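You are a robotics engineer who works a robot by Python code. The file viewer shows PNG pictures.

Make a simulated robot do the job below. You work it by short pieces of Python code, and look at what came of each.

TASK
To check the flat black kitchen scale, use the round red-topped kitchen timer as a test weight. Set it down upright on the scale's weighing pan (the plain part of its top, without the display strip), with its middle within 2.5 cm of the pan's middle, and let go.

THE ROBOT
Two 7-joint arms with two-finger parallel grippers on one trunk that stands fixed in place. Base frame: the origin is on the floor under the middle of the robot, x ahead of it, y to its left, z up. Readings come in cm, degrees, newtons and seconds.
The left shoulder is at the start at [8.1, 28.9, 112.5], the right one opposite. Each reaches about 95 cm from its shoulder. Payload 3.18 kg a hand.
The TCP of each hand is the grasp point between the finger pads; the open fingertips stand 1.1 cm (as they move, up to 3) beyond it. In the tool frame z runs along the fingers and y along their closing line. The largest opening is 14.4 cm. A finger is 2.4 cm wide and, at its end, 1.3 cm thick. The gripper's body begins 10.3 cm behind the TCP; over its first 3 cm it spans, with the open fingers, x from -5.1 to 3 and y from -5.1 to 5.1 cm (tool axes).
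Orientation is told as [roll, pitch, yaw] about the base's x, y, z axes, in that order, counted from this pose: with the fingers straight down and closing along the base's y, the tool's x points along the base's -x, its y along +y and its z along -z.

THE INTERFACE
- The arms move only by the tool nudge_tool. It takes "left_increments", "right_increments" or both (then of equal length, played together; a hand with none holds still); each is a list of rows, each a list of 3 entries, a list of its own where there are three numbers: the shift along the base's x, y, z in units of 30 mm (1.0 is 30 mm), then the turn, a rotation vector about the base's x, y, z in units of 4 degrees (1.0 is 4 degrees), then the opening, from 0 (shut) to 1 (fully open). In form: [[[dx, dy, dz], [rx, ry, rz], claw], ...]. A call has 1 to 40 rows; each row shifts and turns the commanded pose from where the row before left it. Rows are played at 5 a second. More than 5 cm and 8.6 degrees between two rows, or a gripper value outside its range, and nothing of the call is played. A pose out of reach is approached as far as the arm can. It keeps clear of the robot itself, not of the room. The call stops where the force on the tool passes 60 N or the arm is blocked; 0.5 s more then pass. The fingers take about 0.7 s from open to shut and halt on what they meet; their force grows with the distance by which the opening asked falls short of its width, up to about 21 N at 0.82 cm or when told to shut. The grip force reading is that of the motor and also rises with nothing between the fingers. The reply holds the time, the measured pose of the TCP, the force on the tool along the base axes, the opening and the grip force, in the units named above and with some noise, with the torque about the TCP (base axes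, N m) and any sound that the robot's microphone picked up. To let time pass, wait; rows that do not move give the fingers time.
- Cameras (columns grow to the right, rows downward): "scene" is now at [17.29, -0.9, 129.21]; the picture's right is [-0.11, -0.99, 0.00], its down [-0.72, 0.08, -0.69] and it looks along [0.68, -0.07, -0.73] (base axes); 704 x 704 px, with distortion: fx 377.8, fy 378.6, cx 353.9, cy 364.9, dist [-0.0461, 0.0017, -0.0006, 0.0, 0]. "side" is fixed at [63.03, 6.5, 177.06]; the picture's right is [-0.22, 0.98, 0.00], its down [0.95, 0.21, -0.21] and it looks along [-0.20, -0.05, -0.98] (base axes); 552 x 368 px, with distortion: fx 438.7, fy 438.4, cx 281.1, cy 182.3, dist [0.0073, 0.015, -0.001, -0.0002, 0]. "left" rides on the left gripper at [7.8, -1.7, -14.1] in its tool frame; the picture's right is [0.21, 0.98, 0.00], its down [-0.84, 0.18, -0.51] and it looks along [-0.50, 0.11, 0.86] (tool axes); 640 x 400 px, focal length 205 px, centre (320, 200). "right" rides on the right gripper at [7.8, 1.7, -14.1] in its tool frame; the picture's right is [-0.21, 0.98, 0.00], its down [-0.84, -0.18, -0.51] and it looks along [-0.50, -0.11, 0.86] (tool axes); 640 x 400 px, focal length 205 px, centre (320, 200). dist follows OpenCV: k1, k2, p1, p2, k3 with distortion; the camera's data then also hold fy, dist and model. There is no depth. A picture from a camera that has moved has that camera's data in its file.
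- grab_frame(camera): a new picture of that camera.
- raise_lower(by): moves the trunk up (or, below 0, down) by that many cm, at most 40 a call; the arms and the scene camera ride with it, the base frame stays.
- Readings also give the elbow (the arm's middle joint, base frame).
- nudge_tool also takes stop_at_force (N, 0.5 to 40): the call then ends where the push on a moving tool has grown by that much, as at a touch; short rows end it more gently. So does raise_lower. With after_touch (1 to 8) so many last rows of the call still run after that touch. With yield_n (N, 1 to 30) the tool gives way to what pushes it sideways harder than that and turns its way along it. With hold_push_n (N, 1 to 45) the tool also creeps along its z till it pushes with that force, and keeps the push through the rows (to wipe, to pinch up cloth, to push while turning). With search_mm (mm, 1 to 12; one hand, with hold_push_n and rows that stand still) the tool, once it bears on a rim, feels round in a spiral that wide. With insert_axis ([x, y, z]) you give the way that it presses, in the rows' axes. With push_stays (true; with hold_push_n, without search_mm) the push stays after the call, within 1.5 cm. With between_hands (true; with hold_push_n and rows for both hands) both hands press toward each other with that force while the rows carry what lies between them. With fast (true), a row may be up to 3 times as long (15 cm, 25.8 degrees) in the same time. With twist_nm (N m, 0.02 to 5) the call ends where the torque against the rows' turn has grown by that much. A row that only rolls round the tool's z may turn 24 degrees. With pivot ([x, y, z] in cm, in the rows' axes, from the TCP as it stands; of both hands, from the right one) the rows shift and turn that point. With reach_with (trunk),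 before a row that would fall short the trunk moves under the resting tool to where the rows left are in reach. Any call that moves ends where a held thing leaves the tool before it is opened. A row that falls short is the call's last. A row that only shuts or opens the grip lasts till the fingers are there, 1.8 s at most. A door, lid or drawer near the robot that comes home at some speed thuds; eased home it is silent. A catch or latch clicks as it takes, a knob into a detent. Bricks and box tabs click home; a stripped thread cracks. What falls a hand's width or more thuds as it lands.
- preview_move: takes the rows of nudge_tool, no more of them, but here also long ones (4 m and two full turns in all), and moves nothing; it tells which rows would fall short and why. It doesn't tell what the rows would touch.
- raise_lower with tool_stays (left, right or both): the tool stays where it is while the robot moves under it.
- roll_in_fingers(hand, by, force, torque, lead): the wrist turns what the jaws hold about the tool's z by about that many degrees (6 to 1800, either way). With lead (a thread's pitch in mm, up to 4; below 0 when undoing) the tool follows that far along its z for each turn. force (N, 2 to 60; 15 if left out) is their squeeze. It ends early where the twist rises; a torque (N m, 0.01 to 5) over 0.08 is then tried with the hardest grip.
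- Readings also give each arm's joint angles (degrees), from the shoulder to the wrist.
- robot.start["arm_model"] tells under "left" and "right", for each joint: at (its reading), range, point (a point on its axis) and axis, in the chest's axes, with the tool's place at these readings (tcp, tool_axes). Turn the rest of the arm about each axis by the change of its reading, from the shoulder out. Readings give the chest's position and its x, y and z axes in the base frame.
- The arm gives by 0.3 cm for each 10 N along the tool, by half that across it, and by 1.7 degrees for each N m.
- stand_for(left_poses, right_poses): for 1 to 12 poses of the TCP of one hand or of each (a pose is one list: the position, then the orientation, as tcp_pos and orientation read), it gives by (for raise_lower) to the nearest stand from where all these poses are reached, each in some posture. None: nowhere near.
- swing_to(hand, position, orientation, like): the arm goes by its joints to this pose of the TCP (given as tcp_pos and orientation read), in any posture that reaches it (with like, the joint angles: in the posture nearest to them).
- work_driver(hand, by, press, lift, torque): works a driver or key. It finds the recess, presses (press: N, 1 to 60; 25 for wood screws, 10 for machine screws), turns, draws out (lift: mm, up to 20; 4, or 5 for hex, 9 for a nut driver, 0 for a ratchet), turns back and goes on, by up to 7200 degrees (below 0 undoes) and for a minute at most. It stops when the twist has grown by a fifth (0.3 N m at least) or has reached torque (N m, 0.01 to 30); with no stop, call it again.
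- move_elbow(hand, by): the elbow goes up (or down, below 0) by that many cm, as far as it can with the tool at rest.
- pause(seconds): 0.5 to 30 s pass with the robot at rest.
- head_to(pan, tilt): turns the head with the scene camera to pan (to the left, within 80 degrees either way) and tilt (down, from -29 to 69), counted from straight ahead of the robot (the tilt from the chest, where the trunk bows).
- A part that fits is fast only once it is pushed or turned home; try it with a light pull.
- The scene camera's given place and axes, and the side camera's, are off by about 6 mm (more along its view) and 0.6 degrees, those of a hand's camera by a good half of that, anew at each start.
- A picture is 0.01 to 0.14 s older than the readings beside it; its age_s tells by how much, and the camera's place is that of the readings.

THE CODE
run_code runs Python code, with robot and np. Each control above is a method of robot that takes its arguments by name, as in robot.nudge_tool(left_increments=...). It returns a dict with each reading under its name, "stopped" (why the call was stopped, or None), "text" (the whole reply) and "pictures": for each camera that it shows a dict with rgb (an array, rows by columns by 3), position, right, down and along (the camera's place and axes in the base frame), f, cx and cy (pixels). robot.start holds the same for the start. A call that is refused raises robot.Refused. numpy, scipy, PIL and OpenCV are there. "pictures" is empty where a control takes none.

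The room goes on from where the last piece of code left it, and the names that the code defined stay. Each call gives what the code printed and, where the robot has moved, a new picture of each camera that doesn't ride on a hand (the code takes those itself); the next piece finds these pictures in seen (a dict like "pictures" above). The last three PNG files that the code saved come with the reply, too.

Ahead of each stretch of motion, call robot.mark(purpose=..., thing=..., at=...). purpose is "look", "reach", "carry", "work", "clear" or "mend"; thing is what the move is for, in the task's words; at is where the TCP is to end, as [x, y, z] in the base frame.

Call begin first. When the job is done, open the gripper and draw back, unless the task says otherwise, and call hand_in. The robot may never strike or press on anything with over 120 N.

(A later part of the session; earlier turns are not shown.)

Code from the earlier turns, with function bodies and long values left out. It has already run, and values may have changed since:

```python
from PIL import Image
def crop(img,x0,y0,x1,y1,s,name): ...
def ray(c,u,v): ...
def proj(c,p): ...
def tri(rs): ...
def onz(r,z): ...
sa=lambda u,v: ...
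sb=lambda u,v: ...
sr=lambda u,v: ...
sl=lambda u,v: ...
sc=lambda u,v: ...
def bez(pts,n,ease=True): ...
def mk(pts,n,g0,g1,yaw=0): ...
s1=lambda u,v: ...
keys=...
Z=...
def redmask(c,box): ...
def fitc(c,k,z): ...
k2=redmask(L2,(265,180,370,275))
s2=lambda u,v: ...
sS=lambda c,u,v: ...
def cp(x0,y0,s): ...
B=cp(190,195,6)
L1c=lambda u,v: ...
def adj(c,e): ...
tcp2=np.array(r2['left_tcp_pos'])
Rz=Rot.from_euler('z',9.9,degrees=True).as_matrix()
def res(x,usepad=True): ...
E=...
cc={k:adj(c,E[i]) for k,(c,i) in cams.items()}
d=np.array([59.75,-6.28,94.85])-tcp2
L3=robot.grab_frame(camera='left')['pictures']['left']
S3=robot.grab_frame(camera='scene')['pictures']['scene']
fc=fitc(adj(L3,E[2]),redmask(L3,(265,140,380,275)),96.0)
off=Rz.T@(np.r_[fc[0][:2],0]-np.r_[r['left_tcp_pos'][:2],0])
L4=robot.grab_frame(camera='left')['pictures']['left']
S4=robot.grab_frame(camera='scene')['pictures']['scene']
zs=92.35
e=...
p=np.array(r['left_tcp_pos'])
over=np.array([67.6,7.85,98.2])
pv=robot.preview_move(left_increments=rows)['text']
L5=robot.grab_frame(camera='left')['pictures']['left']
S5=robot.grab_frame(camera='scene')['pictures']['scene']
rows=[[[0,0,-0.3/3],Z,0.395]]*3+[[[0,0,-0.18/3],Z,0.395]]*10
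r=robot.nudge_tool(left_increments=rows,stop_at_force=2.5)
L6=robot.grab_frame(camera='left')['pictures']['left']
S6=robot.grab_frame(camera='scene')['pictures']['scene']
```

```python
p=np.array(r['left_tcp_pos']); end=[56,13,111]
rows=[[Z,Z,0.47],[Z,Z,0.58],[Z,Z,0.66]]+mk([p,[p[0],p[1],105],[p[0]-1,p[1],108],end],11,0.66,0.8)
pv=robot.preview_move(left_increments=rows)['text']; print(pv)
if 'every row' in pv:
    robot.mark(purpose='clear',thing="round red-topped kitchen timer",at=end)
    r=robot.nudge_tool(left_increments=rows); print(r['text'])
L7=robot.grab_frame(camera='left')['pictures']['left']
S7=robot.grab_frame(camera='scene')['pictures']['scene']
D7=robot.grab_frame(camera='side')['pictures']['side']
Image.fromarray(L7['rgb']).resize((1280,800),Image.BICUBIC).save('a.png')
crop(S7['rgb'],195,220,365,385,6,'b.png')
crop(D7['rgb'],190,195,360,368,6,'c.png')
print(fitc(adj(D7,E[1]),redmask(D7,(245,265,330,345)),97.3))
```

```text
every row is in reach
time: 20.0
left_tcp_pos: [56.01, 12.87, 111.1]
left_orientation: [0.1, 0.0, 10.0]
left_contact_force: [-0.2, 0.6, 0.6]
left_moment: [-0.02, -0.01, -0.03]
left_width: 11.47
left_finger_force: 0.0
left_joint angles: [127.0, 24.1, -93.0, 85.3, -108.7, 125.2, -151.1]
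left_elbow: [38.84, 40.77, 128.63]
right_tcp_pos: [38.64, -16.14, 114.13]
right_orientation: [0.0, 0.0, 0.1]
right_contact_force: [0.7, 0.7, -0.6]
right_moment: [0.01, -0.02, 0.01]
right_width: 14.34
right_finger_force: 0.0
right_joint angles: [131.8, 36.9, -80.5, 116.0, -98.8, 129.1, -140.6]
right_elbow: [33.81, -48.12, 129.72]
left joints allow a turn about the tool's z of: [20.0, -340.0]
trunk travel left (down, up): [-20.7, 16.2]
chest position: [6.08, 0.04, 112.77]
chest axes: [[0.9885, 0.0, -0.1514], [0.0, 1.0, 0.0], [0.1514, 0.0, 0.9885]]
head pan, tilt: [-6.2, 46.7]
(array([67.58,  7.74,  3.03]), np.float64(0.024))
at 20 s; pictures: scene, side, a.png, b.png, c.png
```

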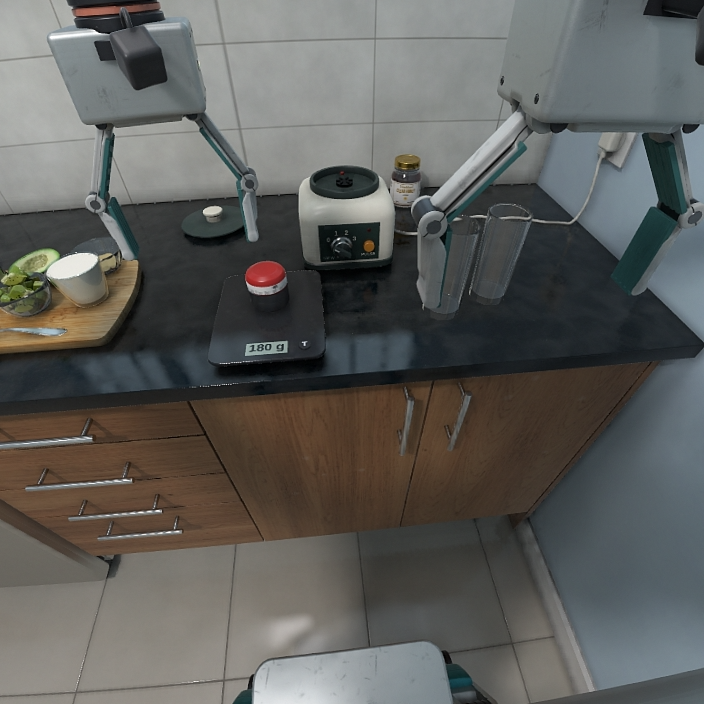

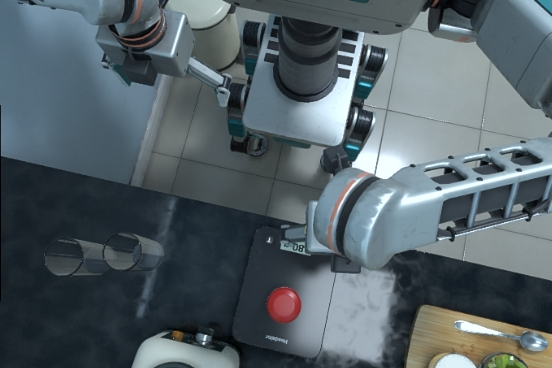

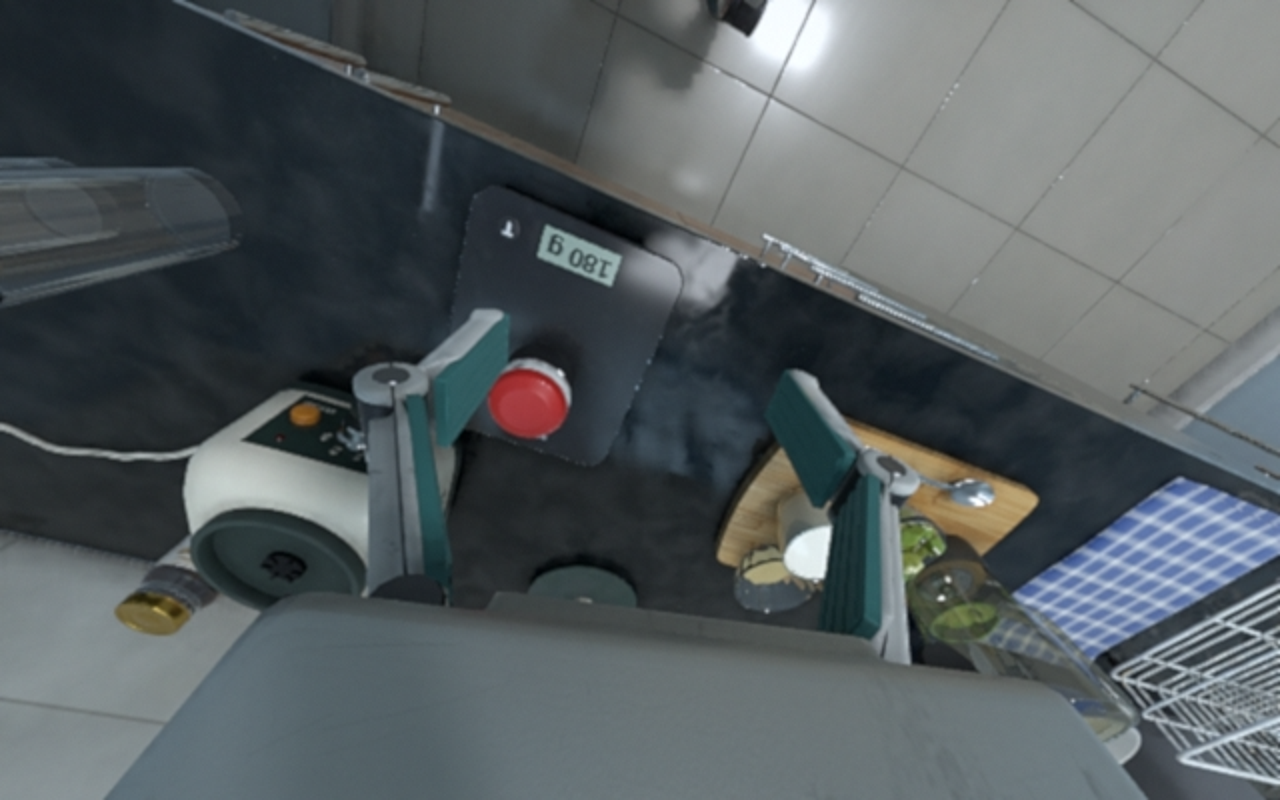

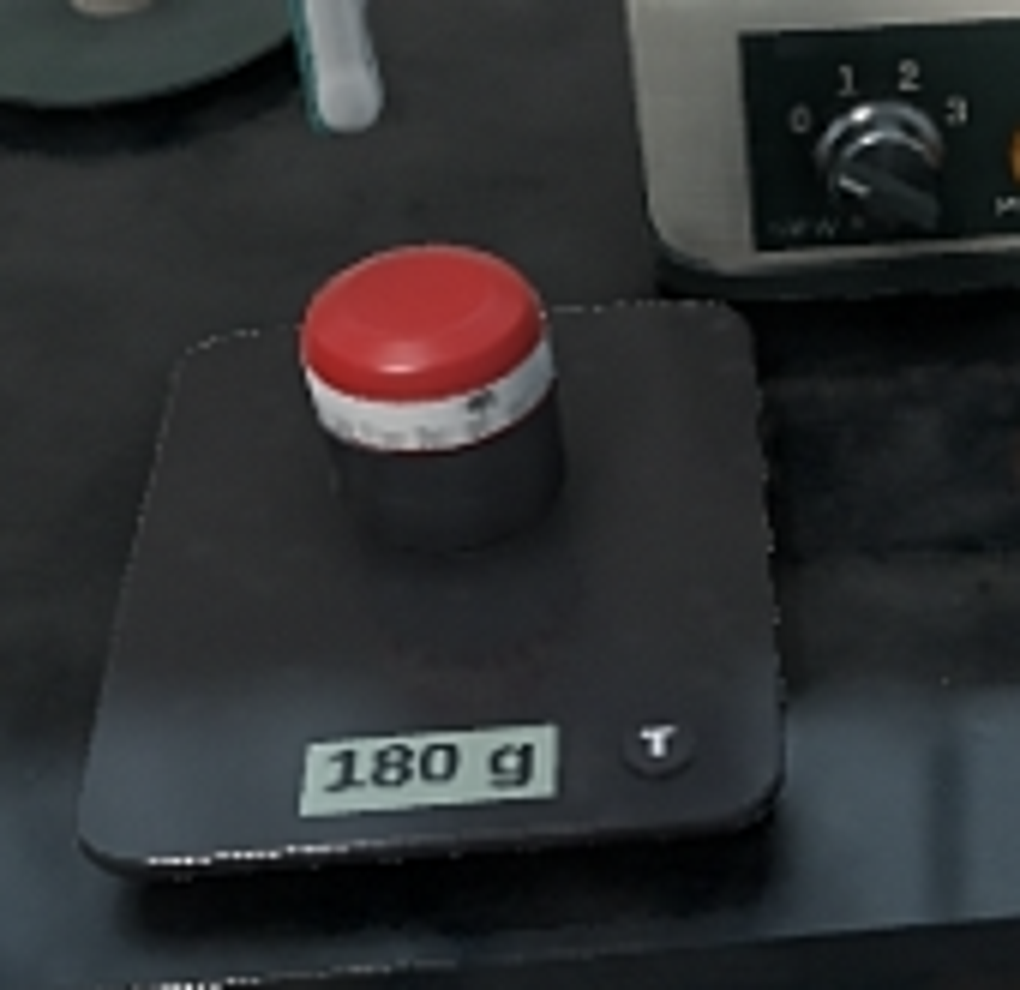

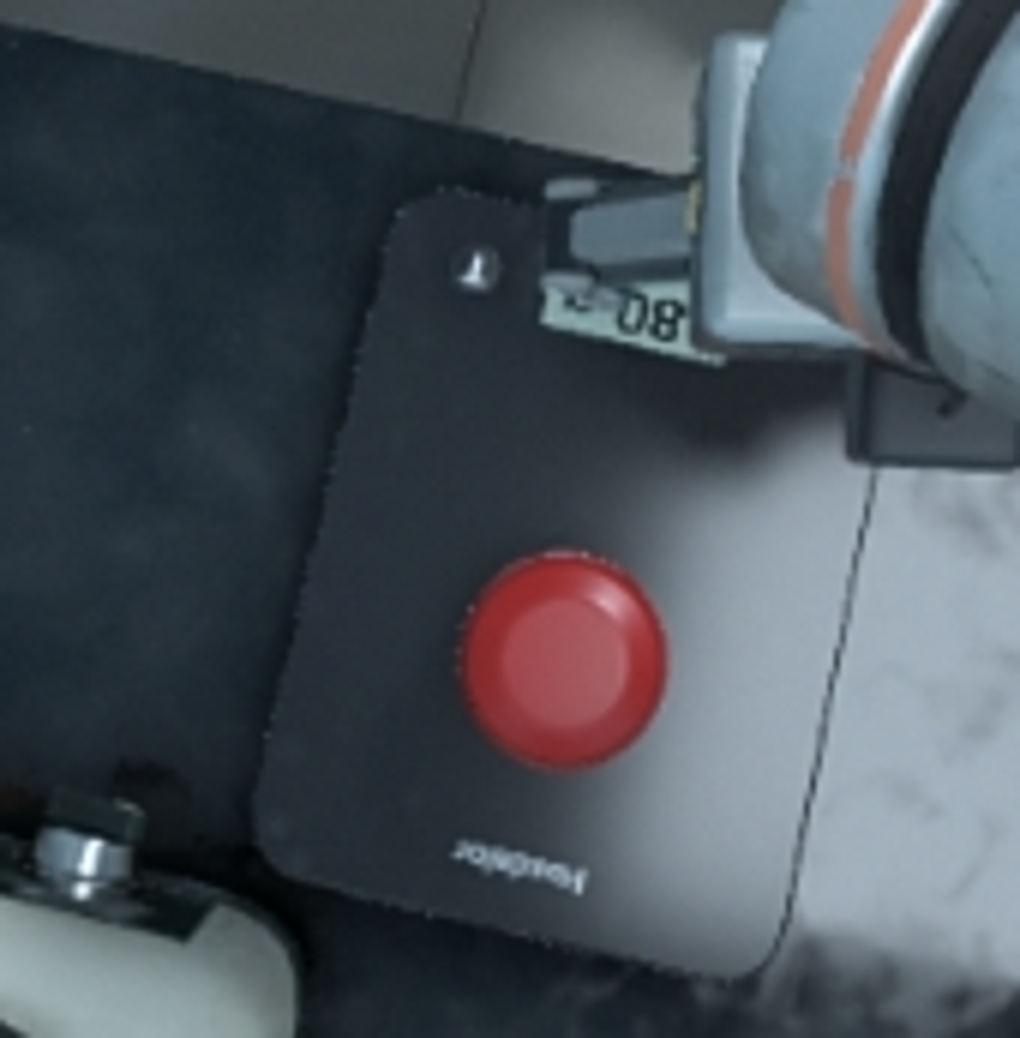

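Request:
hand_in()

```text
Handed in.
```

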